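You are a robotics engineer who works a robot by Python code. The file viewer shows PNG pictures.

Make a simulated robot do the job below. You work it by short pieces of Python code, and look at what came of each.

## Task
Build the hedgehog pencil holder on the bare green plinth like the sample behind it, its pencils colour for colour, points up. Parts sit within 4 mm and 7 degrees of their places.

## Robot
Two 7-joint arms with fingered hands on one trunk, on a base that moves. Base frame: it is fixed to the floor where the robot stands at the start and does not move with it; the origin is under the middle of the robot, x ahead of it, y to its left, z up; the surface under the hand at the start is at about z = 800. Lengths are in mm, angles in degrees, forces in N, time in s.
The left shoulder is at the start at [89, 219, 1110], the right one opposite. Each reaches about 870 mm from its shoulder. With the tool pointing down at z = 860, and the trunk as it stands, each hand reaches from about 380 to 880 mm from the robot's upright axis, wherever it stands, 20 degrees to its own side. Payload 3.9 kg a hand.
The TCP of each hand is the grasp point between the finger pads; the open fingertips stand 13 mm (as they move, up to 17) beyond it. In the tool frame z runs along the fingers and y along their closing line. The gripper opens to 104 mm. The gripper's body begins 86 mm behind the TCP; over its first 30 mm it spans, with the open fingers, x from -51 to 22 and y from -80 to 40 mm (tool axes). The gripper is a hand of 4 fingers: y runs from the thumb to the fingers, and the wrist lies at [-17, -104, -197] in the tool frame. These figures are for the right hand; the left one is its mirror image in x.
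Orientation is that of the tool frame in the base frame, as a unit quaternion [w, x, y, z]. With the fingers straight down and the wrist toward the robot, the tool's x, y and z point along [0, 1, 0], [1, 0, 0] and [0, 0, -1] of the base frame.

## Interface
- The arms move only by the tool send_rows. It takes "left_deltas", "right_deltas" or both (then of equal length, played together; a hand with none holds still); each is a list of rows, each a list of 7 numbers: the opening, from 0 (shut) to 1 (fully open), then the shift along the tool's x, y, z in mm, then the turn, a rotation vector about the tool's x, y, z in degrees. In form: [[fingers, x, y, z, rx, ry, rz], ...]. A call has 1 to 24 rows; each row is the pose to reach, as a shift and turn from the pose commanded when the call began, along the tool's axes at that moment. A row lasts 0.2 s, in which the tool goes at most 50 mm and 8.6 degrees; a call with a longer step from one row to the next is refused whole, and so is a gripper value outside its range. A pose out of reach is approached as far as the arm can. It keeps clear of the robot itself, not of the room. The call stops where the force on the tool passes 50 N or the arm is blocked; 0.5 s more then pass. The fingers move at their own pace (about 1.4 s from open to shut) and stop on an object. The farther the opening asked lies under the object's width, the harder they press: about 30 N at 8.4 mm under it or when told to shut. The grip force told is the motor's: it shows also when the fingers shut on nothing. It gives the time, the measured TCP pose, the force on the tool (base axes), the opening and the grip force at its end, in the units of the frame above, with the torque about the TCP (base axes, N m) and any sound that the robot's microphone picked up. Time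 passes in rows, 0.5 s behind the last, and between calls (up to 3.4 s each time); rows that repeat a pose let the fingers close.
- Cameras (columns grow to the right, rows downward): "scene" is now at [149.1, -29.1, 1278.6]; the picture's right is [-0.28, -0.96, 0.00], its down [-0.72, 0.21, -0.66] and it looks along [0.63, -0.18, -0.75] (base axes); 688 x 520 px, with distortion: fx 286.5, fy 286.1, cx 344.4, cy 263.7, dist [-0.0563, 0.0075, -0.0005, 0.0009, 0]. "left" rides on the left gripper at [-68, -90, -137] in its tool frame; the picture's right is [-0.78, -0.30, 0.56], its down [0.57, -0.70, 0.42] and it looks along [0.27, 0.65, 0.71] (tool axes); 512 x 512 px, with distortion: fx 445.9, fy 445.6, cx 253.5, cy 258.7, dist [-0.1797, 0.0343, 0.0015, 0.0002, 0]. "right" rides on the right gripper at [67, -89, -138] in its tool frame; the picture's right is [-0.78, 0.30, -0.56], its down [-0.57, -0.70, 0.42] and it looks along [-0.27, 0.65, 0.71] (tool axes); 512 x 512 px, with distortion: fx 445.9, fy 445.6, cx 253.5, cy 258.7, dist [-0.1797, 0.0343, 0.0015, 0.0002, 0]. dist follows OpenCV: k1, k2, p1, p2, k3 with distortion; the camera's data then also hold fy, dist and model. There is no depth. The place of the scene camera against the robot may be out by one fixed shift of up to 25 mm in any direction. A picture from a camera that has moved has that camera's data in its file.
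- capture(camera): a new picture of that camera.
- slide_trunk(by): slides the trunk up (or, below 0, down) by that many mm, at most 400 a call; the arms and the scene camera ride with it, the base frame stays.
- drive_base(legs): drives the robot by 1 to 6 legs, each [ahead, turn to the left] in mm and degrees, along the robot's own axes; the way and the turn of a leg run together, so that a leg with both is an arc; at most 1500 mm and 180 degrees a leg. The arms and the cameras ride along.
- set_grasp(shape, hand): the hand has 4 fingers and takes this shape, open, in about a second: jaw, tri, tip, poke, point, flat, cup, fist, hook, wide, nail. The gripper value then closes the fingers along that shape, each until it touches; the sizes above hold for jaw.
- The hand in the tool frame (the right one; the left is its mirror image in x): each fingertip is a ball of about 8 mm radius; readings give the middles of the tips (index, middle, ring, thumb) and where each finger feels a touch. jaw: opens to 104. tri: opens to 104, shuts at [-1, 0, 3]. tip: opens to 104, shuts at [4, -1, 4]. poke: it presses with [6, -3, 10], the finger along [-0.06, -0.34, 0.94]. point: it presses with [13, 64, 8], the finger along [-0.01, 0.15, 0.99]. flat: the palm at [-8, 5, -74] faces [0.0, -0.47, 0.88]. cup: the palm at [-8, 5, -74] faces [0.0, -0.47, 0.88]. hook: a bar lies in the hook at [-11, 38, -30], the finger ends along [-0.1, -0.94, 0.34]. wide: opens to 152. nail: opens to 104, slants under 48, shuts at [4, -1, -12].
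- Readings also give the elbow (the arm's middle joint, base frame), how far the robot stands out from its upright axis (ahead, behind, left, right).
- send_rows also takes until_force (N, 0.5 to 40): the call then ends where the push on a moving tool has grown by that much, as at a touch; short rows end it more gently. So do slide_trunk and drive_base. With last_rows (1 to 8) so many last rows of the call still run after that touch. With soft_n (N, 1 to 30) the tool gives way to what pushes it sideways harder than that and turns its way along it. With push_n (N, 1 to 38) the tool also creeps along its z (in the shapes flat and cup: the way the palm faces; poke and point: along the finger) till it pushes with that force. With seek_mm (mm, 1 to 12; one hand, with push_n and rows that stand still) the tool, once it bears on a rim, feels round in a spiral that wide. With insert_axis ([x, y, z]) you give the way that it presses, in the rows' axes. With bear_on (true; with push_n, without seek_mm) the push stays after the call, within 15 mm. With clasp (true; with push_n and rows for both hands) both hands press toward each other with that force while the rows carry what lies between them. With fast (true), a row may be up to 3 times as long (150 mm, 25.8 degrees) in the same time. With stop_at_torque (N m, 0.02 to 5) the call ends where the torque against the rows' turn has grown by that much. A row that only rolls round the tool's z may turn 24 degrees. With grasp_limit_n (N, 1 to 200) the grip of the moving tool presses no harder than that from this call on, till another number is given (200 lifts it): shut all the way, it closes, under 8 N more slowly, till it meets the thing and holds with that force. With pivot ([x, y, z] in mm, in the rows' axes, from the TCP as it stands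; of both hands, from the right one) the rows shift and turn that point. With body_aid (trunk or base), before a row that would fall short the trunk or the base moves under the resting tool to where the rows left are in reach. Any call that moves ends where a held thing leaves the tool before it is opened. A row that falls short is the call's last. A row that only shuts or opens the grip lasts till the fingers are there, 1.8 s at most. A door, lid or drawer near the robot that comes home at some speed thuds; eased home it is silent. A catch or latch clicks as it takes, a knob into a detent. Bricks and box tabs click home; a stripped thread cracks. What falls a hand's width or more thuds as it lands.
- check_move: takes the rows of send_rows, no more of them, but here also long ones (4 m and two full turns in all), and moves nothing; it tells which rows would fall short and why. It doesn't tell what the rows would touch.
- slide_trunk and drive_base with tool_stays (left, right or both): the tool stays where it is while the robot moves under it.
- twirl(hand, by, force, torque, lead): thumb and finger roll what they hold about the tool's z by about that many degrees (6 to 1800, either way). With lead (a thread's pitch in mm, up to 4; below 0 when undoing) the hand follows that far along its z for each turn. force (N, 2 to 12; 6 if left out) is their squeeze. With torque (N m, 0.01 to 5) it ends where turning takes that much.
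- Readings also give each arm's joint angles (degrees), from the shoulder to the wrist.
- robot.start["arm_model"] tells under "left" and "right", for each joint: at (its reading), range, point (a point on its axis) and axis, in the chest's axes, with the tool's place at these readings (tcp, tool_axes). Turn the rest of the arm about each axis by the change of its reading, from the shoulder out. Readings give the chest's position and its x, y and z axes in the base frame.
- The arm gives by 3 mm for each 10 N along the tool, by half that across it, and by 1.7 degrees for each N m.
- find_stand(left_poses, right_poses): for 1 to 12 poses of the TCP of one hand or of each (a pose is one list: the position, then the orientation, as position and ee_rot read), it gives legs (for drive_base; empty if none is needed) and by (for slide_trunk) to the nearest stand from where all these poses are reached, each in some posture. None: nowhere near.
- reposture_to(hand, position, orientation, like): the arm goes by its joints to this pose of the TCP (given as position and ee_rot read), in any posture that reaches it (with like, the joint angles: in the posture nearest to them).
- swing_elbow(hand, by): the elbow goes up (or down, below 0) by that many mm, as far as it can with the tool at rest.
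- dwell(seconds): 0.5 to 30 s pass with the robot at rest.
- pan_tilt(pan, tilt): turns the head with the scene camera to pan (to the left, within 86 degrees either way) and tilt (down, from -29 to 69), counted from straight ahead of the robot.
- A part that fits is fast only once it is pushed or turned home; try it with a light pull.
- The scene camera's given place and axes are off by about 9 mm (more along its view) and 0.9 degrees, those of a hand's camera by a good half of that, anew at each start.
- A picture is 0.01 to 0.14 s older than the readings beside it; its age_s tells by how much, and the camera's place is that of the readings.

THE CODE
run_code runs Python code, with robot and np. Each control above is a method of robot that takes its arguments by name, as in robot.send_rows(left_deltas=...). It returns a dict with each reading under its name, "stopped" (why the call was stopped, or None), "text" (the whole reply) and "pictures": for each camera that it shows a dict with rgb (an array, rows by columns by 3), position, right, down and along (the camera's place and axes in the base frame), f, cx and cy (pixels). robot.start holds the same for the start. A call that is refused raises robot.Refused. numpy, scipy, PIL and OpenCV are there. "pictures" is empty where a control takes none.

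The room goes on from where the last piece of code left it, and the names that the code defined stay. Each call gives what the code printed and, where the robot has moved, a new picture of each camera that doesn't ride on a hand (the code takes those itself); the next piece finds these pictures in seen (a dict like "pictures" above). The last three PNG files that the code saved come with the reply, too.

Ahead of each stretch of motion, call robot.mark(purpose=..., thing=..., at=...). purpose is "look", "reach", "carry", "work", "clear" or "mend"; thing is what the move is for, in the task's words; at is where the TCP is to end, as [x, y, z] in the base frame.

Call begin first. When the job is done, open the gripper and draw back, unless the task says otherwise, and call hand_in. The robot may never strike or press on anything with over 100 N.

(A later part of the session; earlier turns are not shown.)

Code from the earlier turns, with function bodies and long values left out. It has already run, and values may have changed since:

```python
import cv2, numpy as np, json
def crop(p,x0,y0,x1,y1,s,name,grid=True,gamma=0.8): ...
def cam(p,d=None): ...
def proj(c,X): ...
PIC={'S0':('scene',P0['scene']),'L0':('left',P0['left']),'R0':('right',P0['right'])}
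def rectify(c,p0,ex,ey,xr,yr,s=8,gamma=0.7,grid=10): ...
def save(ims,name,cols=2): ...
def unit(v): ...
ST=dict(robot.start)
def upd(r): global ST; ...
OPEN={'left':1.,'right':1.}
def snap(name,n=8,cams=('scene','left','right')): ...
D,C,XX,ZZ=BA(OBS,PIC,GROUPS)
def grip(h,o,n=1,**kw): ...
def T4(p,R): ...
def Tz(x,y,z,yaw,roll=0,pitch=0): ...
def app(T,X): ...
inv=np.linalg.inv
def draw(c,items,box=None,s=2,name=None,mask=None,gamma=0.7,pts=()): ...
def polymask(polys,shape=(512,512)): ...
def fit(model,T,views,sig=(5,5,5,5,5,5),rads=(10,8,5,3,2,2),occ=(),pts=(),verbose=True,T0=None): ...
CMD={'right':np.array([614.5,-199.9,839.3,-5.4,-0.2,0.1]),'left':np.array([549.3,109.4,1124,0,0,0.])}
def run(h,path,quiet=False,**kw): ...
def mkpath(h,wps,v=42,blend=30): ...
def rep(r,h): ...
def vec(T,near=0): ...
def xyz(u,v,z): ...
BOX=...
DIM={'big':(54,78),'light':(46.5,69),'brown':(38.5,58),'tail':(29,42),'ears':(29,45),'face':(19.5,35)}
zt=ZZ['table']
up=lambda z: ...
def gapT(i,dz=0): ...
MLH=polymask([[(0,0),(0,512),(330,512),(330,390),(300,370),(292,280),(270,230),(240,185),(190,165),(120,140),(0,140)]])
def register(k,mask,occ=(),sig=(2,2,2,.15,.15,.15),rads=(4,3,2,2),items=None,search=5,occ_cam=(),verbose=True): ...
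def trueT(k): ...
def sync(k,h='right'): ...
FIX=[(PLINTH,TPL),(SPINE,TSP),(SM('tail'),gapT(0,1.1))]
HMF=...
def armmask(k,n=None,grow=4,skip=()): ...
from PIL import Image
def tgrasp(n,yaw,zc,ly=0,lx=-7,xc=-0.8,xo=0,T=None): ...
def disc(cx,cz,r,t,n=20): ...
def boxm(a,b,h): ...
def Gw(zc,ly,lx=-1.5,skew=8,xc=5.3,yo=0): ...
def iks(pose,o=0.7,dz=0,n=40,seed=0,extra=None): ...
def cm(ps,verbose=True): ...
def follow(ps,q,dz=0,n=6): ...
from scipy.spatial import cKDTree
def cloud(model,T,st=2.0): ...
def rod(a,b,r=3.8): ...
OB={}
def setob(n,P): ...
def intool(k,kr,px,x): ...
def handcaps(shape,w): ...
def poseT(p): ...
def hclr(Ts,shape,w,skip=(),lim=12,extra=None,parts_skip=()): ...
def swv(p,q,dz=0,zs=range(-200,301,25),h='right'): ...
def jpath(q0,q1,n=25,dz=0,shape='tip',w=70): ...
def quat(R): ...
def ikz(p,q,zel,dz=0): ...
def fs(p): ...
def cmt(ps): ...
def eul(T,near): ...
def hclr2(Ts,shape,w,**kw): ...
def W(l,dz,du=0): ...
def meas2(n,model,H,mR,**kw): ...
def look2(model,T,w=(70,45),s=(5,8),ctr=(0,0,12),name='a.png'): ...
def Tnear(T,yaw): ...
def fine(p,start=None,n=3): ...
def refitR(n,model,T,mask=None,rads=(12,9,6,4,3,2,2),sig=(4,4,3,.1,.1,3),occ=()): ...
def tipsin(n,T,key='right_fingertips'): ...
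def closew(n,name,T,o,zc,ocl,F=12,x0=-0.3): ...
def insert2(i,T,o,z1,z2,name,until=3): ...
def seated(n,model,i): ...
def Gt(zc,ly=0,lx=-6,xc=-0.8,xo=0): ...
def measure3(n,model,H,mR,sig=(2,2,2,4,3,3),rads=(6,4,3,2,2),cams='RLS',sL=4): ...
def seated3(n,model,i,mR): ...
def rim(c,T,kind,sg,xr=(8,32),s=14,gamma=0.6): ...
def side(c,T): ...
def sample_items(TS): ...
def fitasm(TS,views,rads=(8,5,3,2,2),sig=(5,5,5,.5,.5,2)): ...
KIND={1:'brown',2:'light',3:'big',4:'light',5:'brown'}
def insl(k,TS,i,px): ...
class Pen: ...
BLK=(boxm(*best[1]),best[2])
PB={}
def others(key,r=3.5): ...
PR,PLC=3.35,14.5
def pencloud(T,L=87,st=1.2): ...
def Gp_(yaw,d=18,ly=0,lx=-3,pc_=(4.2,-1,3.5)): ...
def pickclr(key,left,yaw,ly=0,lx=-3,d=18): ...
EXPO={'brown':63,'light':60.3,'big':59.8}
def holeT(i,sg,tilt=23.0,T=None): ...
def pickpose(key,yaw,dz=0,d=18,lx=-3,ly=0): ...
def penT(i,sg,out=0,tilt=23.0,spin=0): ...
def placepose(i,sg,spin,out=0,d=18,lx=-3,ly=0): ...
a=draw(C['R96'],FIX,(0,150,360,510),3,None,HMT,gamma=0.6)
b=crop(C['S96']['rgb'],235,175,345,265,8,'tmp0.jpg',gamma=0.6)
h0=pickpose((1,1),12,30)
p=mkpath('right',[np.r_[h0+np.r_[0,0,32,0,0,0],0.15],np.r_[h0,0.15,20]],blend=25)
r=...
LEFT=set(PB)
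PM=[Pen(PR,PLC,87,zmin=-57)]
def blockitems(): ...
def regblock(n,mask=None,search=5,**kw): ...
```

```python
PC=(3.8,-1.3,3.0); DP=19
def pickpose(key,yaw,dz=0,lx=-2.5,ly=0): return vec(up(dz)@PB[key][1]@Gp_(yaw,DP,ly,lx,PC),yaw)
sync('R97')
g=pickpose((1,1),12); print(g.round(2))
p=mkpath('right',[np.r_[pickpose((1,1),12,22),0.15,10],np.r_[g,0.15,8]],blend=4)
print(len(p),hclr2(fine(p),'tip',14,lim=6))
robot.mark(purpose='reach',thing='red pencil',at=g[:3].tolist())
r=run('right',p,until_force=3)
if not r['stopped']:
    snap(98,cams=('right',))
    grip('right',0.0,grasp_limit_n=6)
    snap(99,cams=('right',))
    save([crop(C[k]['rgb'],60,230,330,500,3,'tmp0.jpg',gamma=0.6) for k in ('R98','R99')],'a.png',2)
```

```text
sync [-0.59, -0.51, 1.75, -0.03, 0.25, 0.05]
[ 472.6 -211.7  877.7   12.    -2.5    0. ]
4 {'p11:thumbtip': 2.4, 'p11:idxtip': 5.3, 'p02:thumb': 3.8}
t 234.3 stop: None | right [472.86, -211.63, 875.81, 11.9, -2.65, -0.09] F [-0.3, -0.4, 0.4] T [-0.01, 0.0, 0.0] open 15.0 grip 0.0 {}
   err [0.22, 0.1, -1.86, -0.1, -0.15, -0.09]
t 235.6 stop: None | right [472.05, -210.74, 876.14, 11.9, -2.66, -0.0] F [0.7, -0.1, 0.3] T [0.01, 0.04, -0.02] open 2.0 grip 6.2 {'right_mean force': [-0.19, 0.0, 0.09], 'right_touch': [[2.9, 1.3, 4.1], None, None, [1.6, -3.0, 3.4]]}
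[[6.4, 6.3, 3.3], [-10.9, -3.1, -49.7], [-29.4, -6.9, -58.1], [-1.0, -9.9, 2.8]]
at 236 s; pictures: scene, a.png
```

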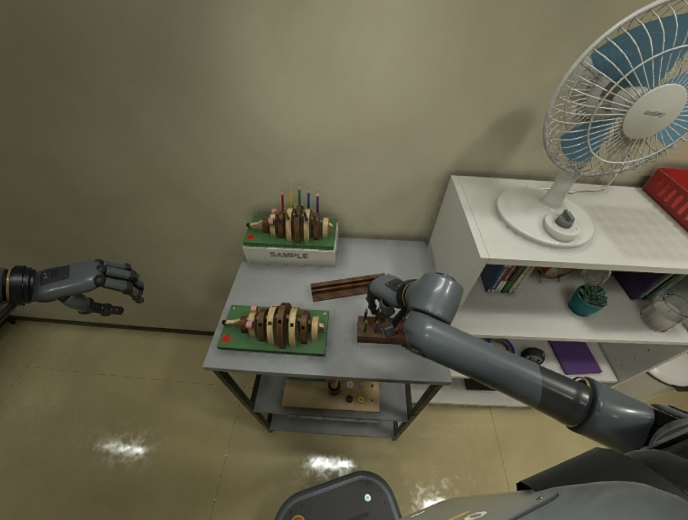

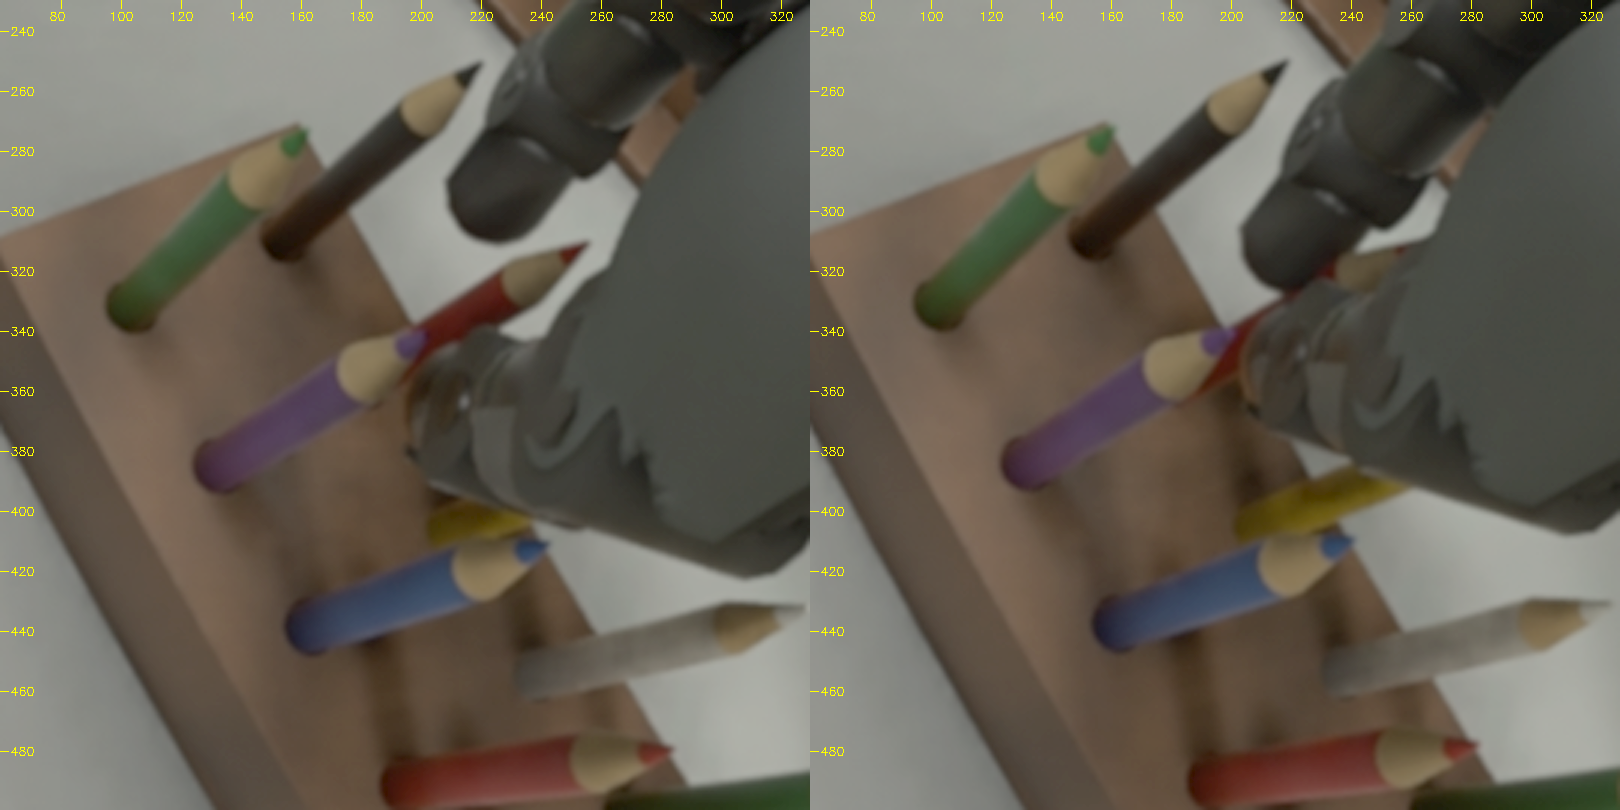

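```python
regblock(98); regblock(99)
for n in (98,99): print(vec(trueT('R%d'%n),12).round(2),'pencil point in tool',app(inv(trueT('R%d'%n)),PB[(1,1)][1][:3,3]).round(2))
save([draw(C[k],blockitems(),(160,270,290,400),7,None,None,gamma=0.6) for k in ('R98','R99')],'a.png',2)
```

```text
reg R98 [1.45, -0.5, -0.55, 0.06, -0.2, 0.08] n 749 med 0.48
reg R99 [2.68, -0.14, -0.44, 0.04, -0.17, 0.05] n 730 med 0.53
[ 473.2 -211.6  877.    12.    -2.6    0.1] pencil point in tool [  3.8  -1.  -16.7]
[ 472.8 -212.   877.8   12.    -2.6    0.2] pencil point in tool [  4.1  -0.5 -15.9]
at 236 s; pictures: a.png
```

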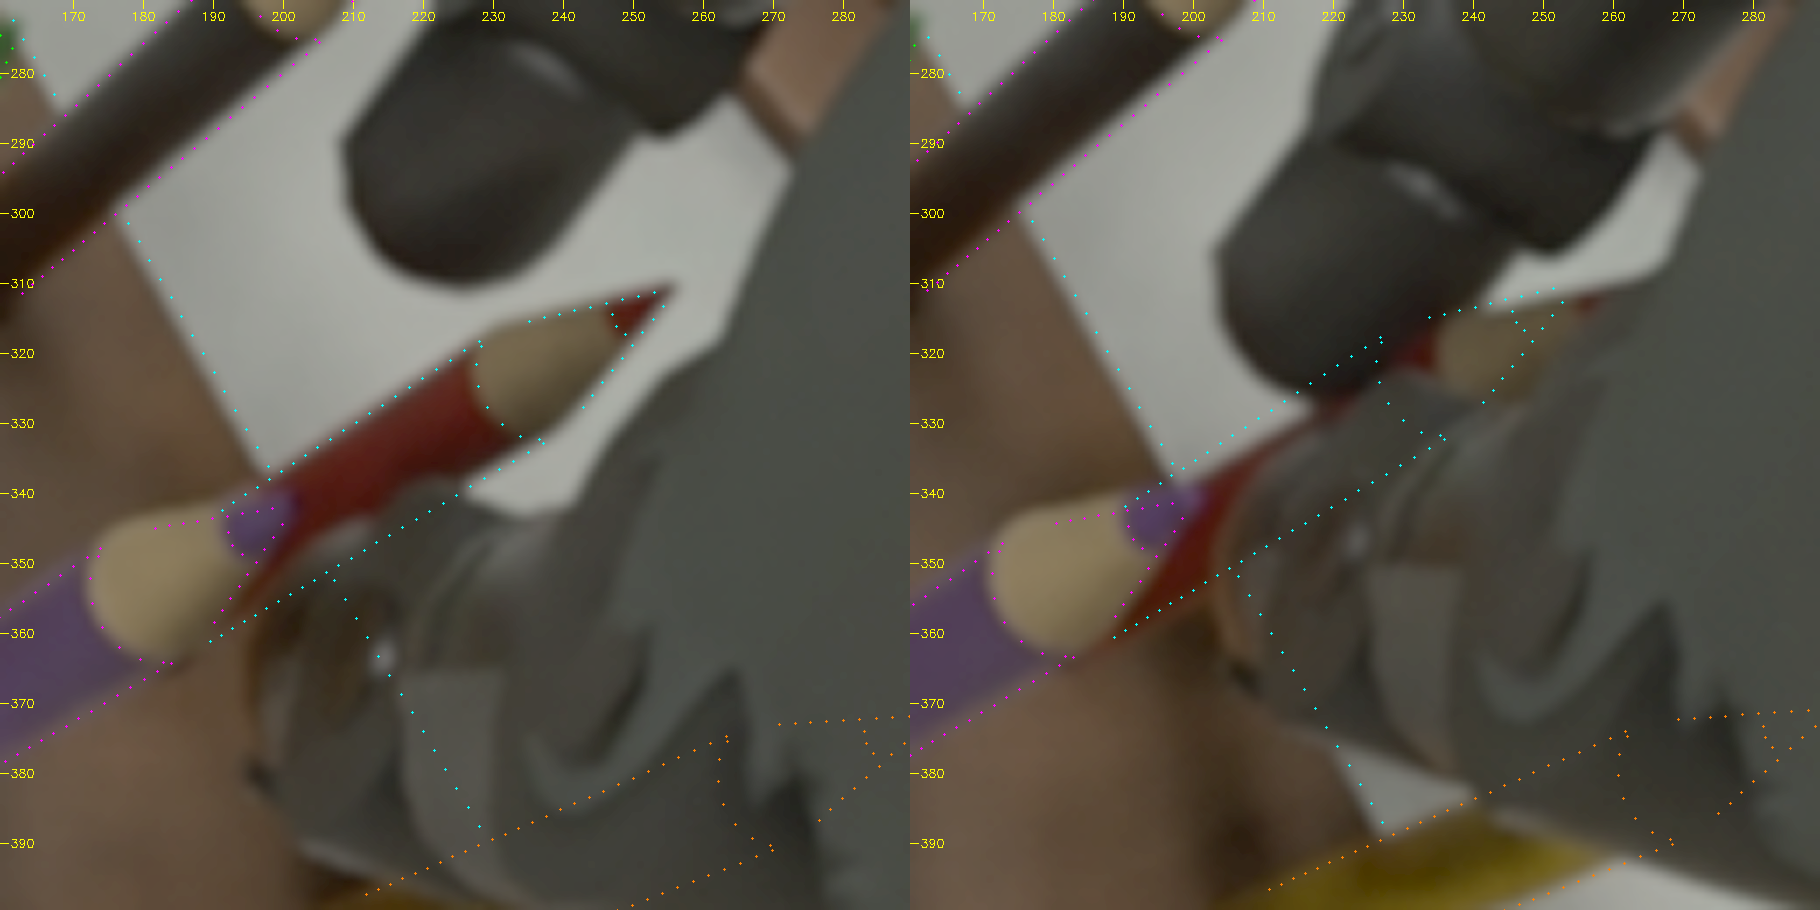

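```python
g=CMD['right'].copy(); top=g+np.r_[0,0,104,0,0,0]
robot.mark(purpose='carry',thing='red pencil',at=top[:3].tolist())
p=mkpath('right',[np.r_[g+np.r_[0,0,32,0,0,0],0,12],np.r_[top,0,30]],blend=5)
r=run('right',p)
print(ST['right_fingertips'],ST.get('right_touch'))
snap(100)
save([crop(C['R100']['rgb'],100,250,330,480,4,'tmp0.jpg',gamma=0.6),crop(C['L100']['rgb'],330,0,512,182,5,'tmp0.jpg',gamma=0.6)],'a.png',2)
```

```text
t 237.3 stop: None | right [473.87, -210.87, 980.91, 11.87, -2.81, -0.02] F [0.1, 0.5, 0.3] T [-0.01, -0.02, 0.01] open 1.9 grip 6.0 {'right_touch': [[2.6, 1.6, 4.1], None, None, [0.4, -3.1, 2.6]]}
   err [1.23, 0.86, -0.76, -0.13, -0.31, -0.02]
[[6.4, 6.3, 3.3], [-11.4, -3.5, -56.9], [-30.1, -4.8, -64.7], [-1.0, -9.9, 2.8]] [[2.6, 1.6, 4.1], None, None, [0.4, -3.1, 2.6]]
at 237 s; pictures: scene, a.png
```

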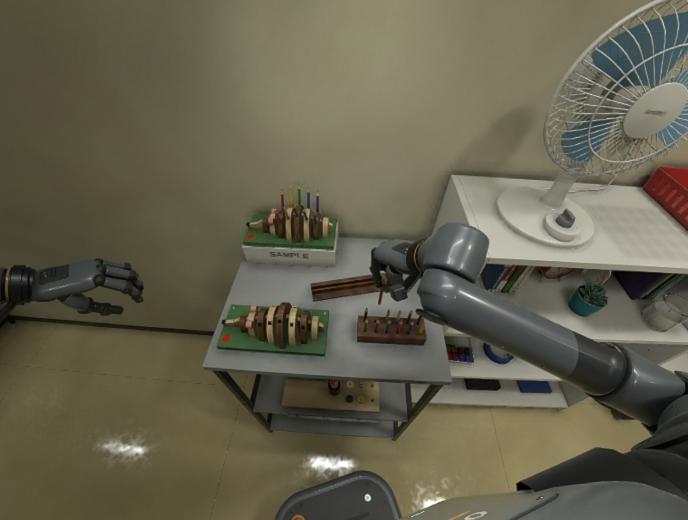

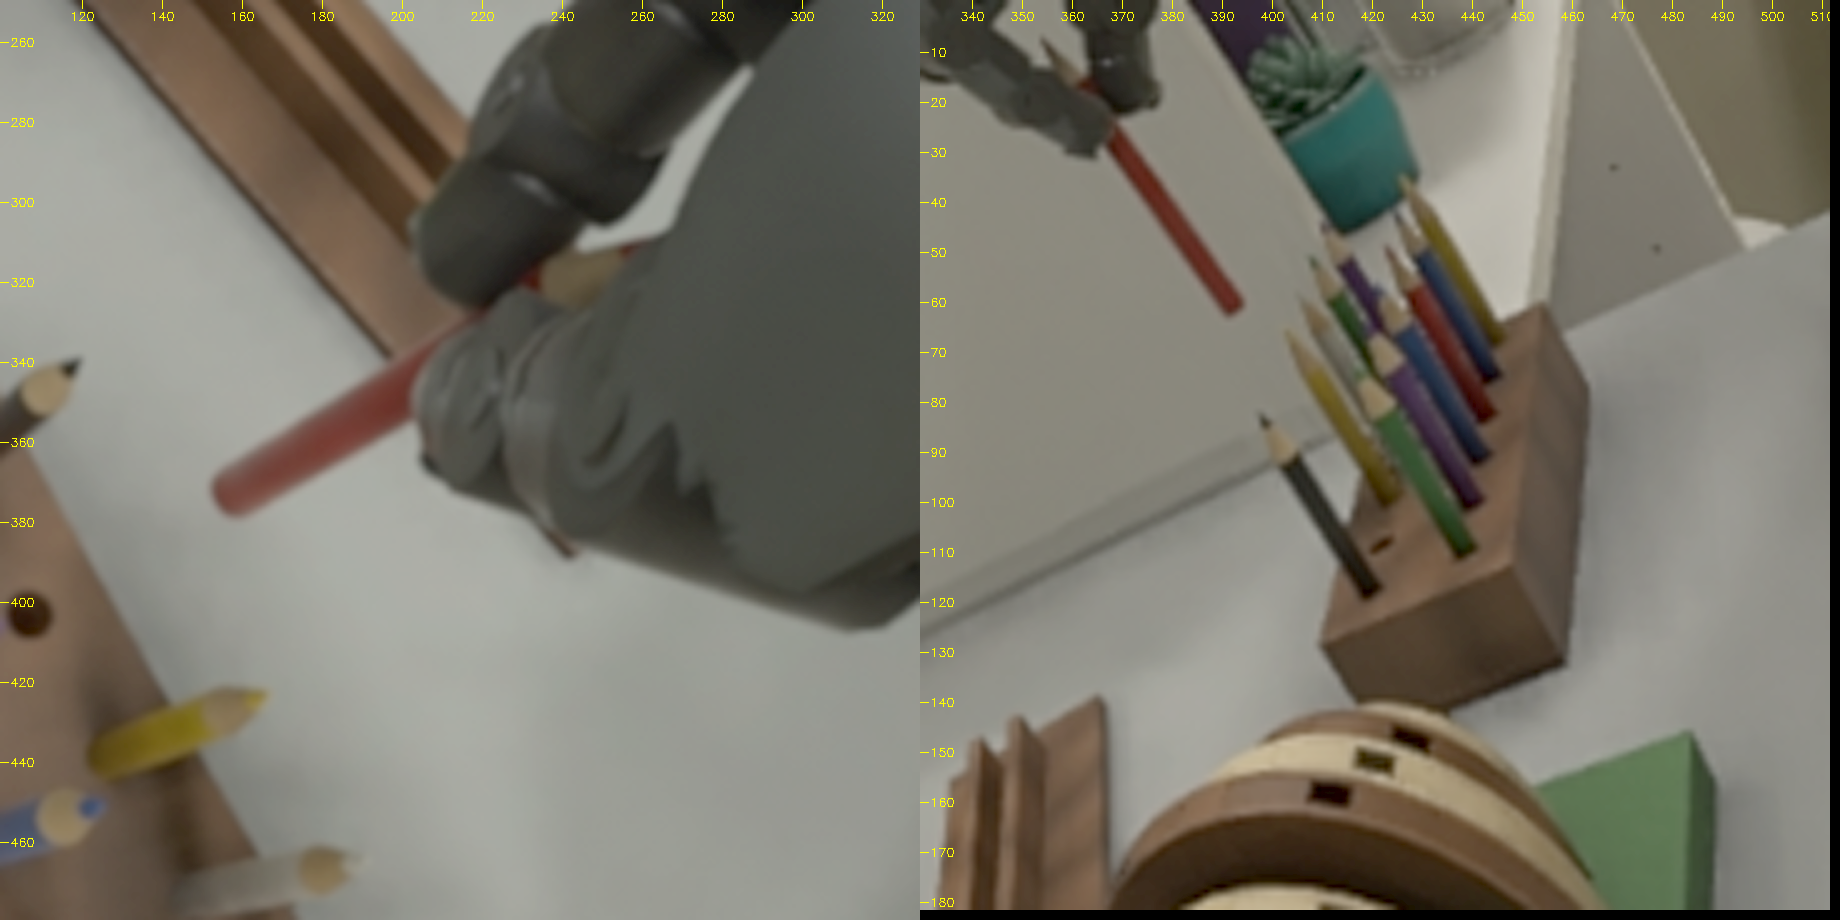

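```python
HMP=polymask([[(199,305),(212,286),(216,262),(240,235),(265,195),(335,140),(365,122),(420,135),(512,160),(512,512),(440,512),(395,420),(305,412),(240,392),(201,371),(198,352),(204,336),(216,328),(204,322)]])
ALL=lambda:FIX+blockitems()
LEFT.discard((1,1)); OB.pop('p11')
for k in ('R100','L100','S100'): C[k]=cam(PIC[k][1],D[PIC[k][0]])
register('R100',HMP,items=ALL(),search=4)
register('L100',armmask('L100',grow=1)|MLH,items=ALL(),search=4)
register('S100',armmask('S100',grow=2),items=ALL(),search=3)
T0=trueT('R100')@T4([1.8,-0.9,-16],np.diag([1,-1,-1.])@np.eye(3))
mL=polymask([[(330,0),(350,0),(350,12),(368,20),(370,26),(365,34),(330,30)],[(361,0),(382,0),(382,24),(370,26),(362,14)]])
for L in (78,80,82,84,86,88):
    T=fit([Pen(PR,PLC,L)],T0,[(C['R100'],HMP),(C['L100'],mL)],sig=(3,3,3,5,5,.01),rads=(8,5,3,2,2),verbose=False); H=inv(trueT('R100'))@T
    print(L,round(fit.score,1),round(fit.med,2),'point',H[:3,3].round(2),'axis',(-H[:3,2]).round(3),'end',app(H,[0,0,-L]).round(2))
```

```text
reg R100 [0.41, 0.47, -1.26, -0.05, -0.04, -0.06] n 1072 med 0.31
reg L100 [0.32, 0.7, -1.08, 0.05, 0.03, 0.0] n 2232 med 0.17
reg S100 [0.15, 0.02, -0.07, -0.0, -0.0, -0.02] n 2744 med 0.08
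78 81.0 0.09 point [  0.8   1.3 -14.8] axis [ 0.  -0.1  1. ] end [ 3.  -3.9 63. ]
80 97.1 0.12 point [  1.    1.1 -10.8] axis [ 0.  -0.1  1. ] end [ 3.2 -4.5 69. ]
82 98.9 0.09 point [  1.    1.2 -12.5] axis [ 0.  -0.1  1. ] end [ 3.1 -4.4 69.3]
84 98.2 0.1 point [  0.9   1.4 -14.5] axis [ 0.  -0.1  1. ] end [ 3.2 -4.5 69.2]
86 102.1 0.08 point [  0.8   1.8 -16.4] axis [ 0.  -0.1  1. ] end [ 3.1 -4.5 69.4]
88 103.3 0.08 point [  0.7   2.  -18.3] axis [ 0.  -0.1  1. ] end [ 3.1 -4.5 69.5]
at 237 s; pictures: none, as the robot has not moved
```

```python
PL=87
T=fit([Pen(PR,PLC,PL)],T0,[(C['R100'],HMP),(C['L100'],mL)],sig=(3,3,3,5,5,.01),rads=(8,5,3,2,2))
save([draw(C['R100'],[([Pen(PR,PLC,PL)],T)],(140,290,280,390),7,None,None,gamma=0.6),draw(C['L100'],[([Pen(PR,PLC,PL)],T)],(340,0,410,70),12,None,None,gamma=0.6)],'a.png',1)
```

```text
fit [473.64, -210.45, 999.21, 101.92, 1.51, -1.58] n [60, 97] med px 0.08 sd [0.65, 0.56, 0.63, 0.5, 0.55, 0.01]
at 237 s; pictures: a.png
```

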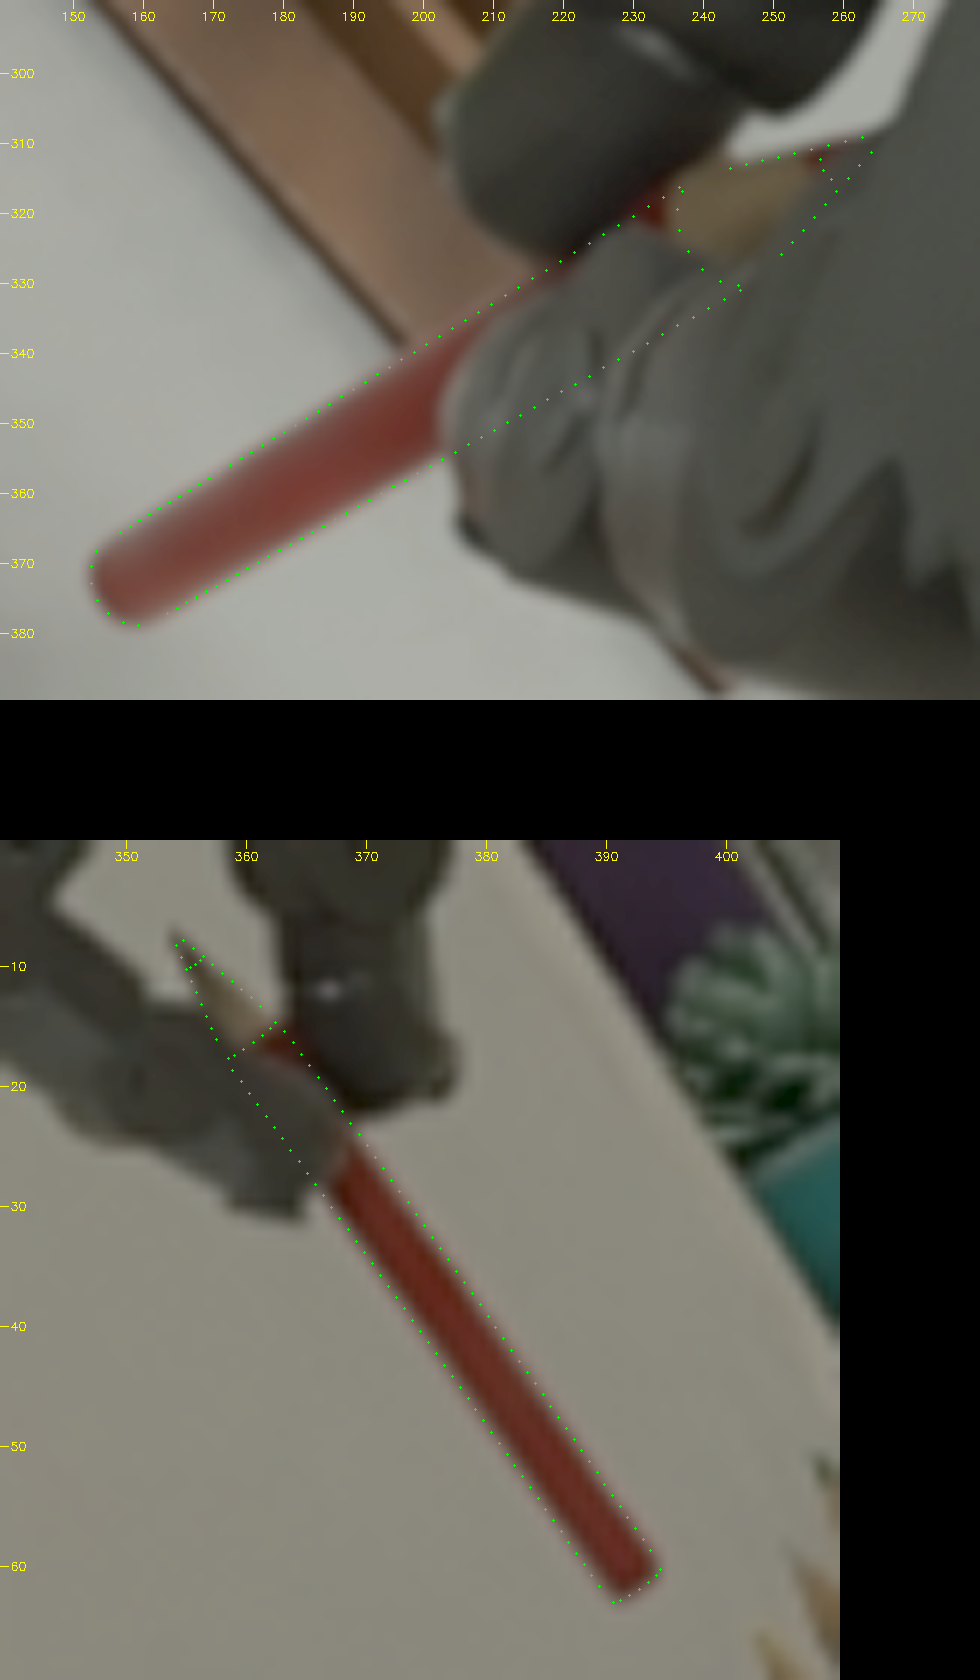

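```python
HELDP=inv(trueT('R100'))@T
MR={'big':(20.2,26.5),'light':(19.9,25.9),'brown':(19.2,24.9)}
class Mouth:
    def __init__(s,kind,sg,hw=3.8,xr=None):
        a,h=DIM[kind]; x0,x1=xr or MR[kind]; z=lambda x:h*np.sqrt(1-(x/a)**2)
        s.c=np.array([[sg*x0,-hw,z(x0)],[sg*x1,-hw,z(x1)],[sg*x1,hw,z(x1)],[sg*x0,hw,z(x0)]]); s.n=unit(np.array([sg*(x0+x1)/2/a**2,0,z((x0+x1)/2)/h**2]))
    def hides(s,X,eye): return np.zeros(len(X),bool)
    def samples(s,eye):
        X=[];T=[]
        for k in range(4):
            a,b=s.c[k],s.c[(k+1)%4]
            for t in np.linspace(.15,.85,7): X.append(a+(b-a)*t+0.05*s.n); T.append(unit(b-a))
        return np.array(X),np.array(T)
ims=[]
for k in ('R96','L96'):
    for i in (5,4,3,2,1):
        c_=C[k]; u=proj(c_,holeT(i,-1)[:3,3])[0].astype(int); w=15
        ims.append(draw(c_,[([Mouth(KIND[i],-1)],gapT(i,1.2))],(u[0]-w,u[1]-w,u[0]+w,u[1]+w),12,None,None,gamma=0.6))
save(ims,'a.png',5)
```

```text
at 237 s; pictures: a.png
```

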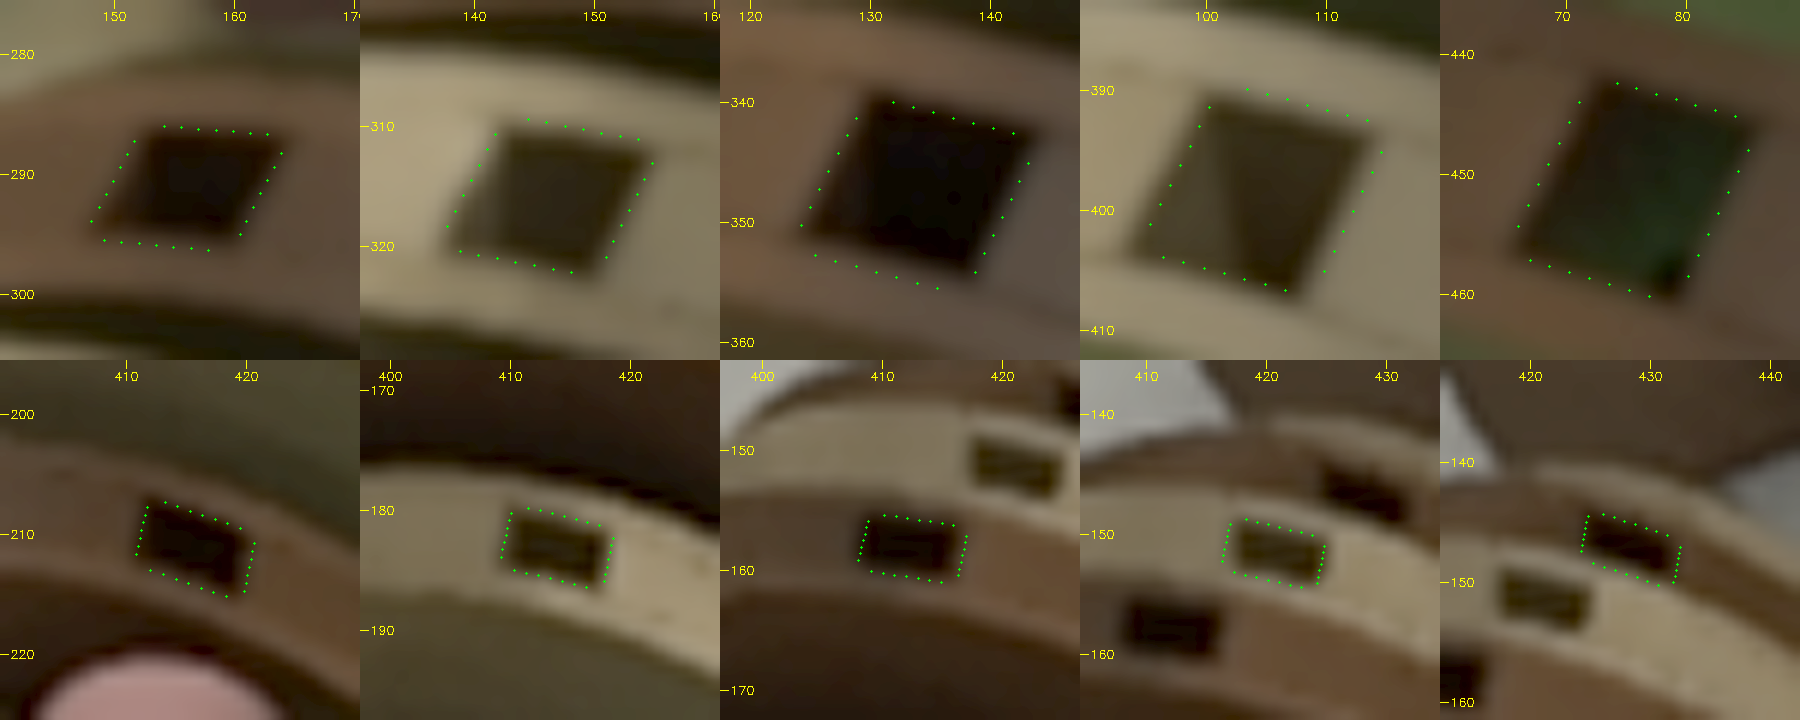

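```python
def penat(i,sg,out,dx=0,dy=0,tilt=23.0): return holeT(i,sg,tilt)@T4([dx,dy,out+PL],np.eye(3))
def toolat(Tpen,H,yaw):
    s=0
    for _ in range(6): v=vec(Tpen@Tz(0,0,0,s)@inv(H),yaw); s+=yaw-v[3]
    return v
def heldpts(H): return pencloud(H,PL,3)
hv=toolat(penat(5,-1,8),HELDP,10); pre=toolat(penat(5,-1,42),HELDP,10); print(hv.round(1),pre.round(1))
p=mkpath('right',[np.r_[pre,0],np.r_[hv,0,14]],blend=25)
print(len(p),hclr2(fine(p),'tip',4,lim=20,extra=heldpts(HELDP)))
robot.mark(purpose='carry',thing='red pencil',at=hv[:3].tolist())
if cm(p): r=run('right',p)
print(ST['right_fingertips'],ST.get('right_touch'))
snap(101)
save([cv2.resize(C[k]['rgb'],None,fx=1.7,fy=1.7,interpolation=cv2.INTER_CUBIC) for k in ('R101','L101')],'a.png',2)
```

```text
[491.   68.7 936.8  10.  -24.  -13.7] [478.5  73.2 968.1  10.  -24.  -13.7]
10 {'big:held': 17.6, 'lightL:held': 14.8, 'brownL:held': 9.2, 'ears:held': 16.3}
    every row is in reach
t 239.3 stop: stopped in row 8 (right hand): the held thing left the tool; the commanded pose is now the measured one | right [476.78, 11.13, 970.71, 9.88, -19.82, -11.17] F [0.7, -0.2, 0.3] T [-0.02, 0.01, 0.04] open 1.5 grip 5.8 {'heard': 'thud', 'stopped in row 8 (right hand)': 'the held thing left the tool; the commanded pose is now the measured one'}
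   err [1.95, 4.86, -1.21, 0.13, 0.13, -0.05]
[[6.5, 3.6, 3.1], [-11.8, -2.4, -56.2], [-30.0, -5.2, -64.1], [0.2, -7.1, 1.9]] [[2.6, 1.6, 4.1], None, None, [0.4, -3.1, 2.6]]
at 240 s; pictures: scene, a.png
```

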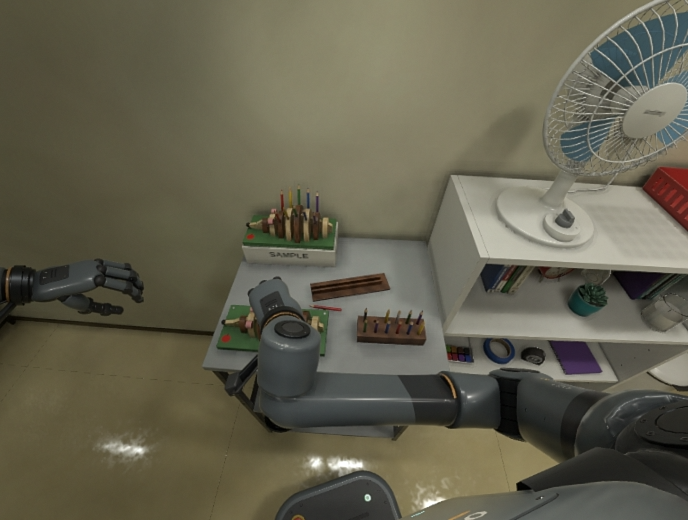

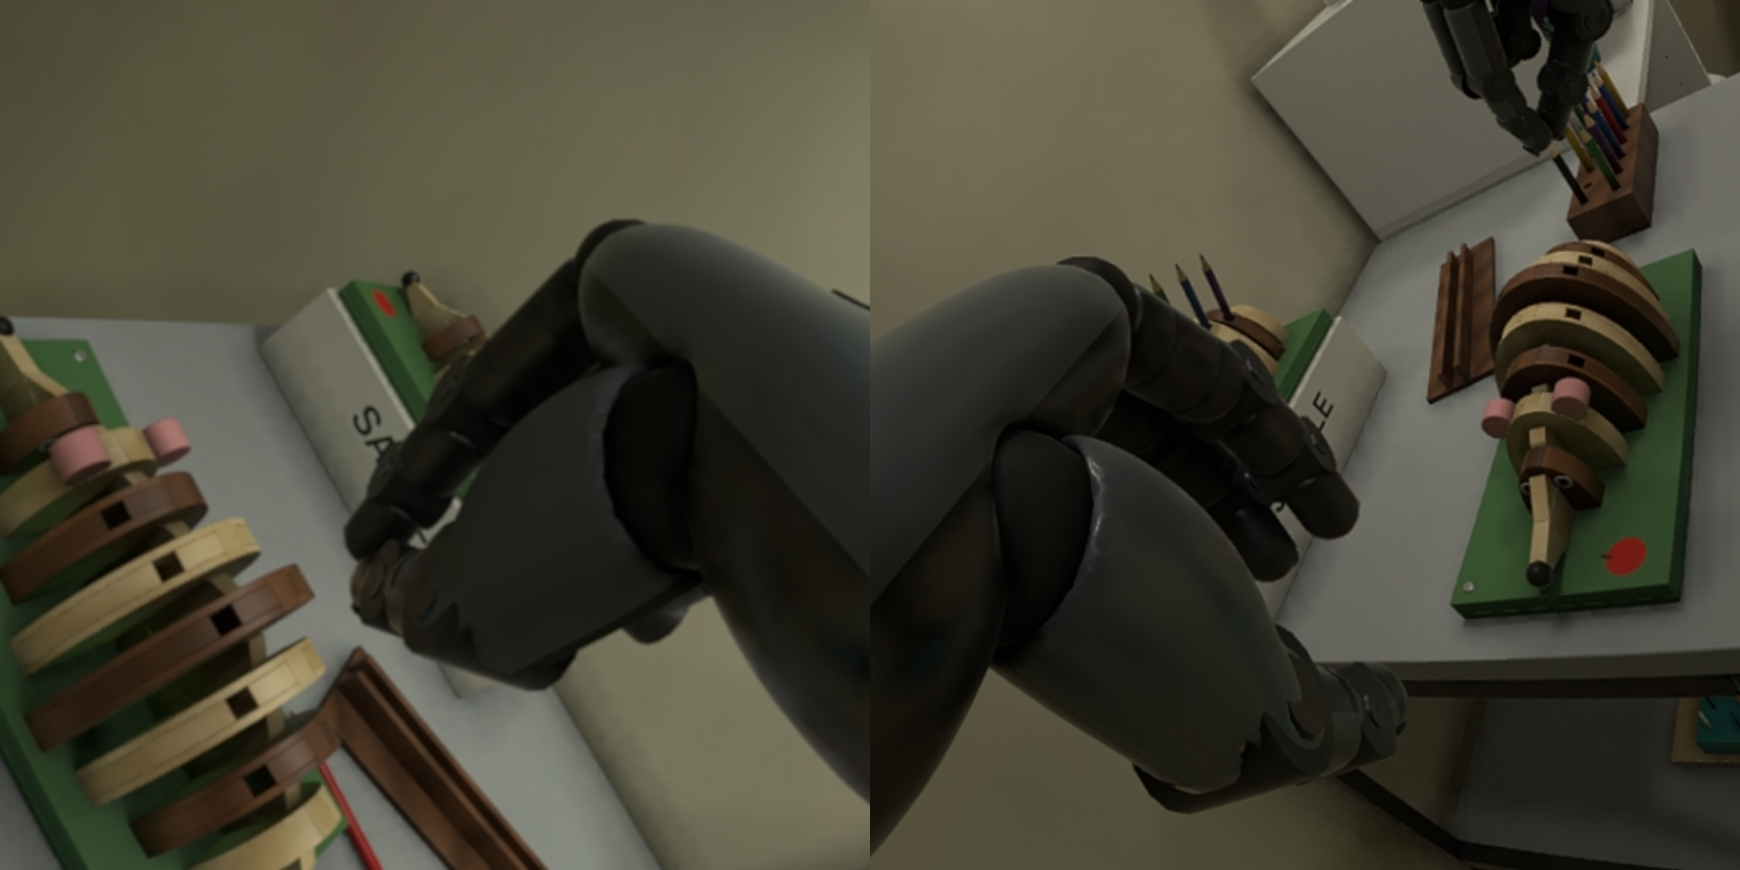

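```python
for k in ('R101','L101','S101'): C[k]=cam(PIC[k][1],D[PIC[k][0]])
register('R101',HMP,items=FIX,search=5)
register('S101',armmask('S101',grow=2),items=ALL(),search=3)
snap(102,n=24,cams=('scene',)); register('S102',armmask('S102',grow=2),items=ALL(),search=3)
o=xyz(0,0,zt+3.5)
Uv,Vv=xyz(1,0,0)-xyz(0,0,0),xyz(0,1,0)-xyz(0,0,0)
a=rectify(C['S102'],o,-Vv,Uv,(40,260),(0,200),s=4,gamma=0.8,grid=20)
b=rectify(C['R101'],o,-Vv,Uv,(40,260),(0,200),s=4,gamma=0.8,grid=20)
save([a,b],'a.png',2); print(BOX)
```

```text
reg R101 [1.89, 1.69, -2.52, 0.04, -0.02, 0.13] n 1336 med 0.26
reg S101 [0.41, -0.06, -0.27, -0.0, 0.02, -0.02] n 1813 med 0.07
reg S102 [0.1, 0.03, -0.19, -0.0, -0.0, -0.02] n 1854 med 0.08
{'wall': ((355, -2000, 0), (900, 2000, 3000)), 'shelf': ((52, -1300, 0), (360, -430, 1045)), 'fan': ((60, -800, 1045), (330, -515, 1500)), 'sbox': ((221, -133, 790), (350, 138, 884)), 'shog': ((232, -112, 883), (340, 85, 958)), 'spen': ((236, -82, 950), (336, 28, 1011)), 'table': ((-104, -423, 770), (356, 142, 798)), 'block': ((-10, -362, 790), (31, -215, 889)), 'tab2': ((-104, -423, 760), (356, 142, 799.8))}
at 240 s; pictures: a.png
```

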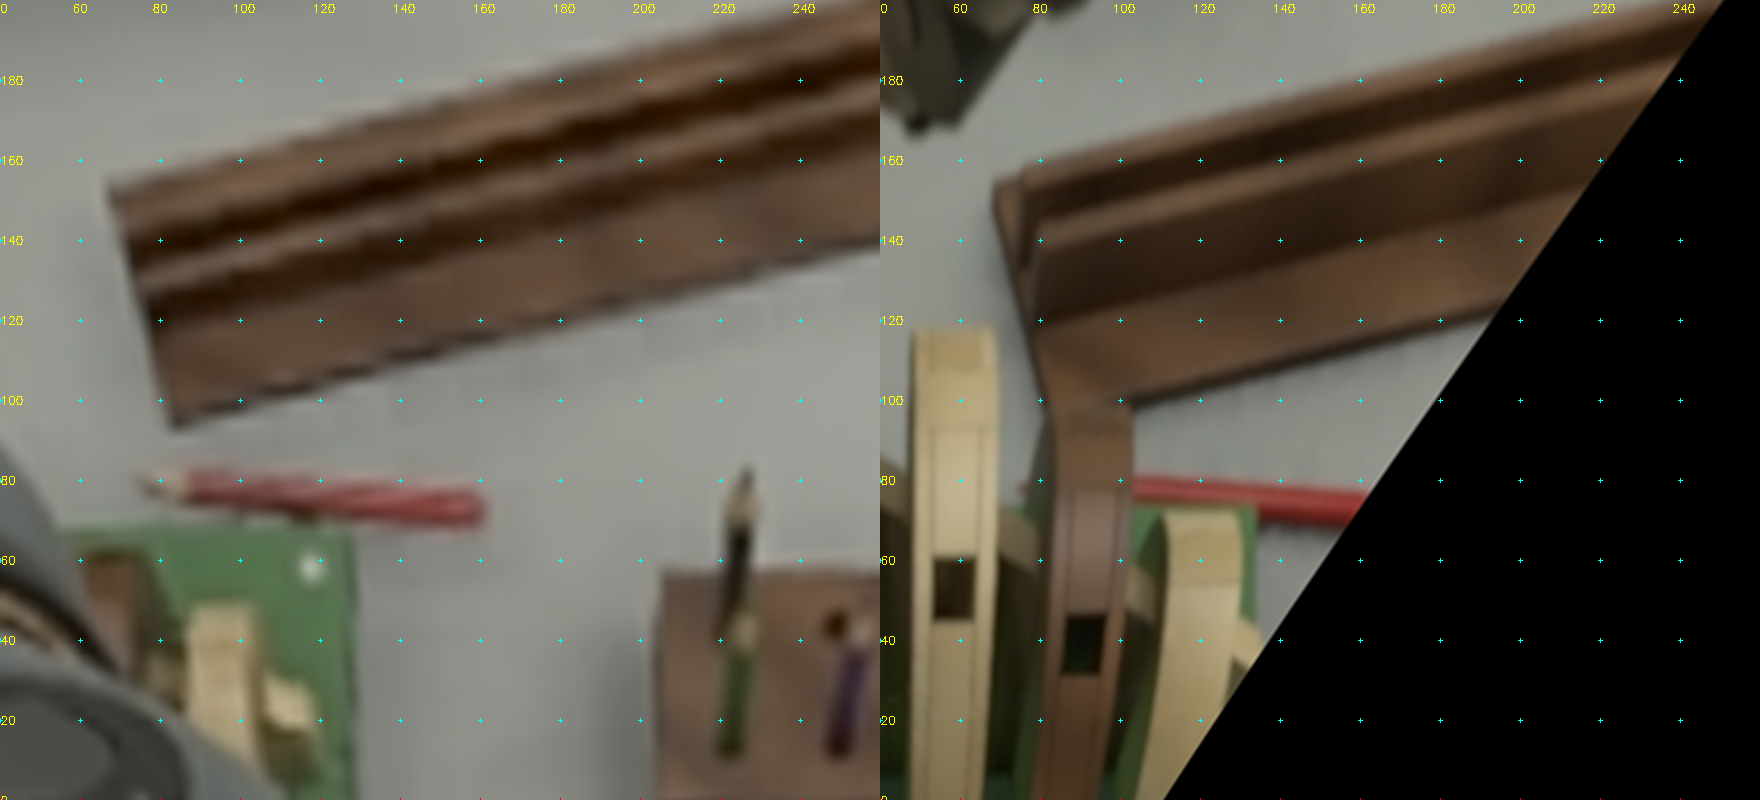

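```python
PCT=(-2,2.3,3.5)
PH3,RH3,NH3=handcaps('tri',10); low3=PH3[:,2]>-60
def pairclr(key,k,yaw,lx=0,ly=0,d=17.5):
    T=PB[key][1]@Gp_(yaw,d,ly,lx,PCT); m=99
    W=app(T,PH3[low3]); P0=PB[k][1][:3,3]
    rr=np.hypot(*(W[:,:2]-P0[:2]).T); h=P0[2]-W[:,2]   # depth under the point
    # least distance over the descent, to a cone-topped rod
    zz=np.linspace(0,30,31); rad=np.minimum(3.5,3.5*zz/PLC)
    dd=np.sqrt(np.maximum(rr[:,None]-rad[None],0)**2+np.maximum(zz[None]-h[:,None],0)**2).min(1)-RH3[low3]
    j=dd.argmin(); return dd[j],NH3[low3][j]
yaws=np.arange(-70,131,5)
keys=[k for k in PB if k!=(1,1)]
CL={(a,b):np.array([pairclr(a,b,y)[0] for y in yaws]) for a in keys for b in keys if a!=b and abs(a[1]-b[1])<=2}
def best(a,left,lo=-70,hi=130):
    m=np.full(len(yaws),30.)
    for b in left:
        if (a,b) in CL: m=np.minimum(m,CL[(a,b)])
    m[(yaws<lo)|(yaws>hi)]=-99
    return m
need=[k for k in keys if k not in((1,0),(1,3))]
for a in need:
    m=best(a,keys); j=np.argsort(-m)[:4]; print(a,PB[a][0],[(int(yaws[i]),round(m[i],1)) for i in j])
for a in need:
    m=best(a,[(1,0),(1,3)]); print('alone',a,PB[a][0],m[::2].round().astype(int).tolist())
```

```text
(0, 0) green [(125, np.float64(6.9)), (120, np.float64(5.7)), (130, np.float64(5.0)), (115, np.float64(4.4))]
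(0, 1) purple [(-25, np.float64(5.3)), (-30, np.float64(4.1)), (-20, np.float64(4.1)), (-15, np.float64(2.8))]
(0, 2) blue [(130, np.float64(2.3)), (125, np.float64(1.1)), (-25, np.float64(0.2)), (120, np.float64(0.1))]
(0, 3) red [(130, np.float64(2.3)), (125, np.float64(1.1)), (-25, np.float64(0.2)), (120, np.float64(0.1))]
(0, 4) blue [(130, np.float64(2.3)), (125, np.float64(1.1)), (-25, np.float64(0.2)), (120, np.float64(0.1))]
(0, 5) yellow [(130, np.float64(2.3)), (125, np.float64(1.1)), (-25, np.float64(0.2)), (120, np.float64(0.1))]
(1, 2) yellow [(20, np.float64(4.5)), (35, np.float64(4.4)), (25, np.float64(4.0)), (30, np.float64(3.9))]
(1, 4) green [(-45, np.float64(3.0)), (-50, np.float64(2.3)), (-40, np.float64(1.1)), (-55, np.float64(1.1))]
(1, 5) purple [(-50, np.float64(4.5)), (-65, np.float64(4.4)), (-55, np.float64(4.0)), (-60, np.float64(3.9))]
alone (0, 0) green [-1, -5, -8, -6, -2, 0, -4, -7, -5, -2, 2, 4, 6, 8, 10, 12, 15, 14, 12, 9, 5]
alone (0, 1) purple [19, 16, 14, 11, 7, 4, 1, 1, 3, 7, 4, 2, 3, 5, 8, 12, 15, 16, 16, 16, 18]
alone (0, 2) blue [5, 5, 2, 2, 4, 7, 10, 14, 16, 16, 16, 17, 19, 20, 19, 15, 11, 8, 5, 4, 4]
alone (0, 3) red [-1, -5, -8, -6, -2, 0, -4, -7, -5, -2, 2, 4, 6, 8, 10, 12, 15, 14, 12, 9, 5]
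alone (0, 4) blue [19, 16, 14, 11, 7, 4, 1, 1, 3, 7, 4, 2, 3, 5, 8, 12, 15, 16, 16, 16, 18]
alone (0, 5) yellow [30, 30, 30, 30, 30, 28, 25, 22, 19, 18, 19, 22, 21, 20, 22, 22, 21, 22, 25, 28, 29]
alone (1, 2) yellow [-3, 0, 2, 4, 6, 8, 11, 13, 12, 10, 7, 4, 0, -4, -7, -7, -4, 0, 3, 6, 8]
alone (1, 4) green [3, 6, 8, 11, 9, 7, 5, 3, 0, -2, -6, -9, -7, -3, -1, -5, -9, -7, -3, 0, 2]
alone (1, 5) purple [24, 27, 30, 30, 30, 30, 29, 25, 21, 18, 15, 13, 13, 14, 17, 15, 14, 16, 18, 17, 19]
at 240 s; pictures: none, as the robot has not moved
```

```python
import itertools,functools
def seatT(i,sg): return holeT(i,sg)@up(EXPO[KIND[i]])
PT={(i,sg):cKDTree(pencloud(seatT(i,sg),60,1.0)) for i in range(1,6) for sg in (-1,1)}
for sg in (-1,1):
    for i in range(1,6):
        out=[]
        for spin in (-20,-10,0,10,20,30,45):
            W=app(seatT(i,sg)@Gp_(spin,17.5,0,0,PCT),PH3)
            out.append((spin,)+tuple(round(float((PT[(j,sg)].query(W)[0]-RH3).min()),1) if (j,sg) in PT else None for j in (i-1,i+1)))
        if sg==-1: print(i,sg,out)
def search(lo,hi):
    @functools.lru_cache(None)
    def f(rem):
        if not rem: return (99,0,())
        b=(-99,0,())
        for a in rem:
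            m=best(a,set(rem)|{(1,0),(1,3)},lo,hi); j=m.argmax(); s=f(tuple(k for k in rem if k!=a)); v=(min(round(m[j],1),s[0]),s[1]+min(m[j],8),((a,PB[a][0],int(yaws[j]),round(float(m[j]),1)),)+s[2])
            if v[:2]>b[:2]: b=v
        return b
    return f(tuple(need))
for lo,hi in ((-30,40),(-50,40),(-30,90),(-30,125)): print(lo,hi,search(lo,hi))
```

```text
1 -1 [(-20, None, 9.5), (-10, None, 7.0), (0, None, 4.6), (10, None, 2.5), (20, None, 0.3), (30, None, -2.8), (45, None, -8.7)]
2 -1 [(-20, 6.7, 9.7), (-10, 8.9, 7.2), (0, 11.1, 4.8), (10, 13.3, 2.6), (20, 13.5, 0.5), (30, 10.9, -2.4), (45, 7.0, -8.5)]
3 -1 [(-20, 6.6, 9.8), (-10, 8.7, 12.1), (0, 10.9, 9.7), (10, 13.2, 7.3), (20, 13.7, 5.0), (30, 11.1, 3.1), (45, 7.2, 0.4)]
4 -1 [(-20, 2.6, 9.6), (-10, 4.3, 12.2), (0, 5.5, 9.9), (10, 5.0, 7.4), (20, 5.9, 5.2), (30, 8.0, 3.2), (45, 10.4, 0.6)]
5 -1 [(-20, 2.5, None), (-10, 4.2, None), (0, 5.8, None), (10, 5.3, None), (20, 6.0, None), (30, 8.0, None), (45, 10.7, None)]
-30 40 (np.float64(2.5), np.float64(52.75844299172857), (((0, 0), 'green', 40, 3.9), ((0, 1), 'purple', 20, 6.9), ((1, 2), 'yellow', 20, 4.5), ((0, 2), 'blue', 5, 13.8), ((0, 3), 'red', 40, 3.9), ((0, 4), 'blue', 35, 2.5), ((1, 4), 'green', -25, 7.2), ((1, 5), 'purple', 40, 10.1), ((0, 5), 'yellow', -30, 30.0)))
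-50 40 (np.float64(4.1), np.float64(52.25299404108982), (((1, 2), 'yellow', 20, 4.5), ((0, 2), 'blue', -20, 6.6), ((0, 1), 'purple', -40, 11.0), ((0, 0), 'green', 40, 4.1), ((1, 5), 'purple', -50, 4.5), ((0, 5), 'yellow', -40, 11.0), ((1, 4), 'green', -50, 4.5), ((0, 4), 'blue', -40, 11.0), ((0, 3), 'red', 40, 4.1)))
-30 90 (np.float64(2.5), np.float64(56.913138325324645), (((1, 2), 'yellow', 20, 4.5), ((0, 1), 'purple', -30, 6.1), ((0, 0), 'green', 90, 14.8), ((0, 2), 'blue', 5, 13.8), ((0, 3), 'red', 40, 3.9), ((0, 4), 'blue', 35, 2.5), ((0, 5), 'yellow', 90, 14.8), ((1, 5), 'purple', -30, 9.4), ((1, 4), 'green', -30, 9.4)))
-30 125 (np.float64(4.4), np.float64(59.37089796853292), (((1, 2), 'yellow', 20, 4.5), ((0, 1), 'purple', -30, 6.1), ((0, 0), 'green', 95, 15.6), ((0, 2), 'blue', 5, 13.8), ((0, 3), 'red', 115, 4.4), ((0, 4), 'blue', 115, 4.4), ((0, 5), 'yellow', 95, 15.6), ((1, 5), 'purple', -30, 9.4), ((1, 4), 'green', -30, 9.4)))
at 240 s; pictures: none, as the robot has not moved
```

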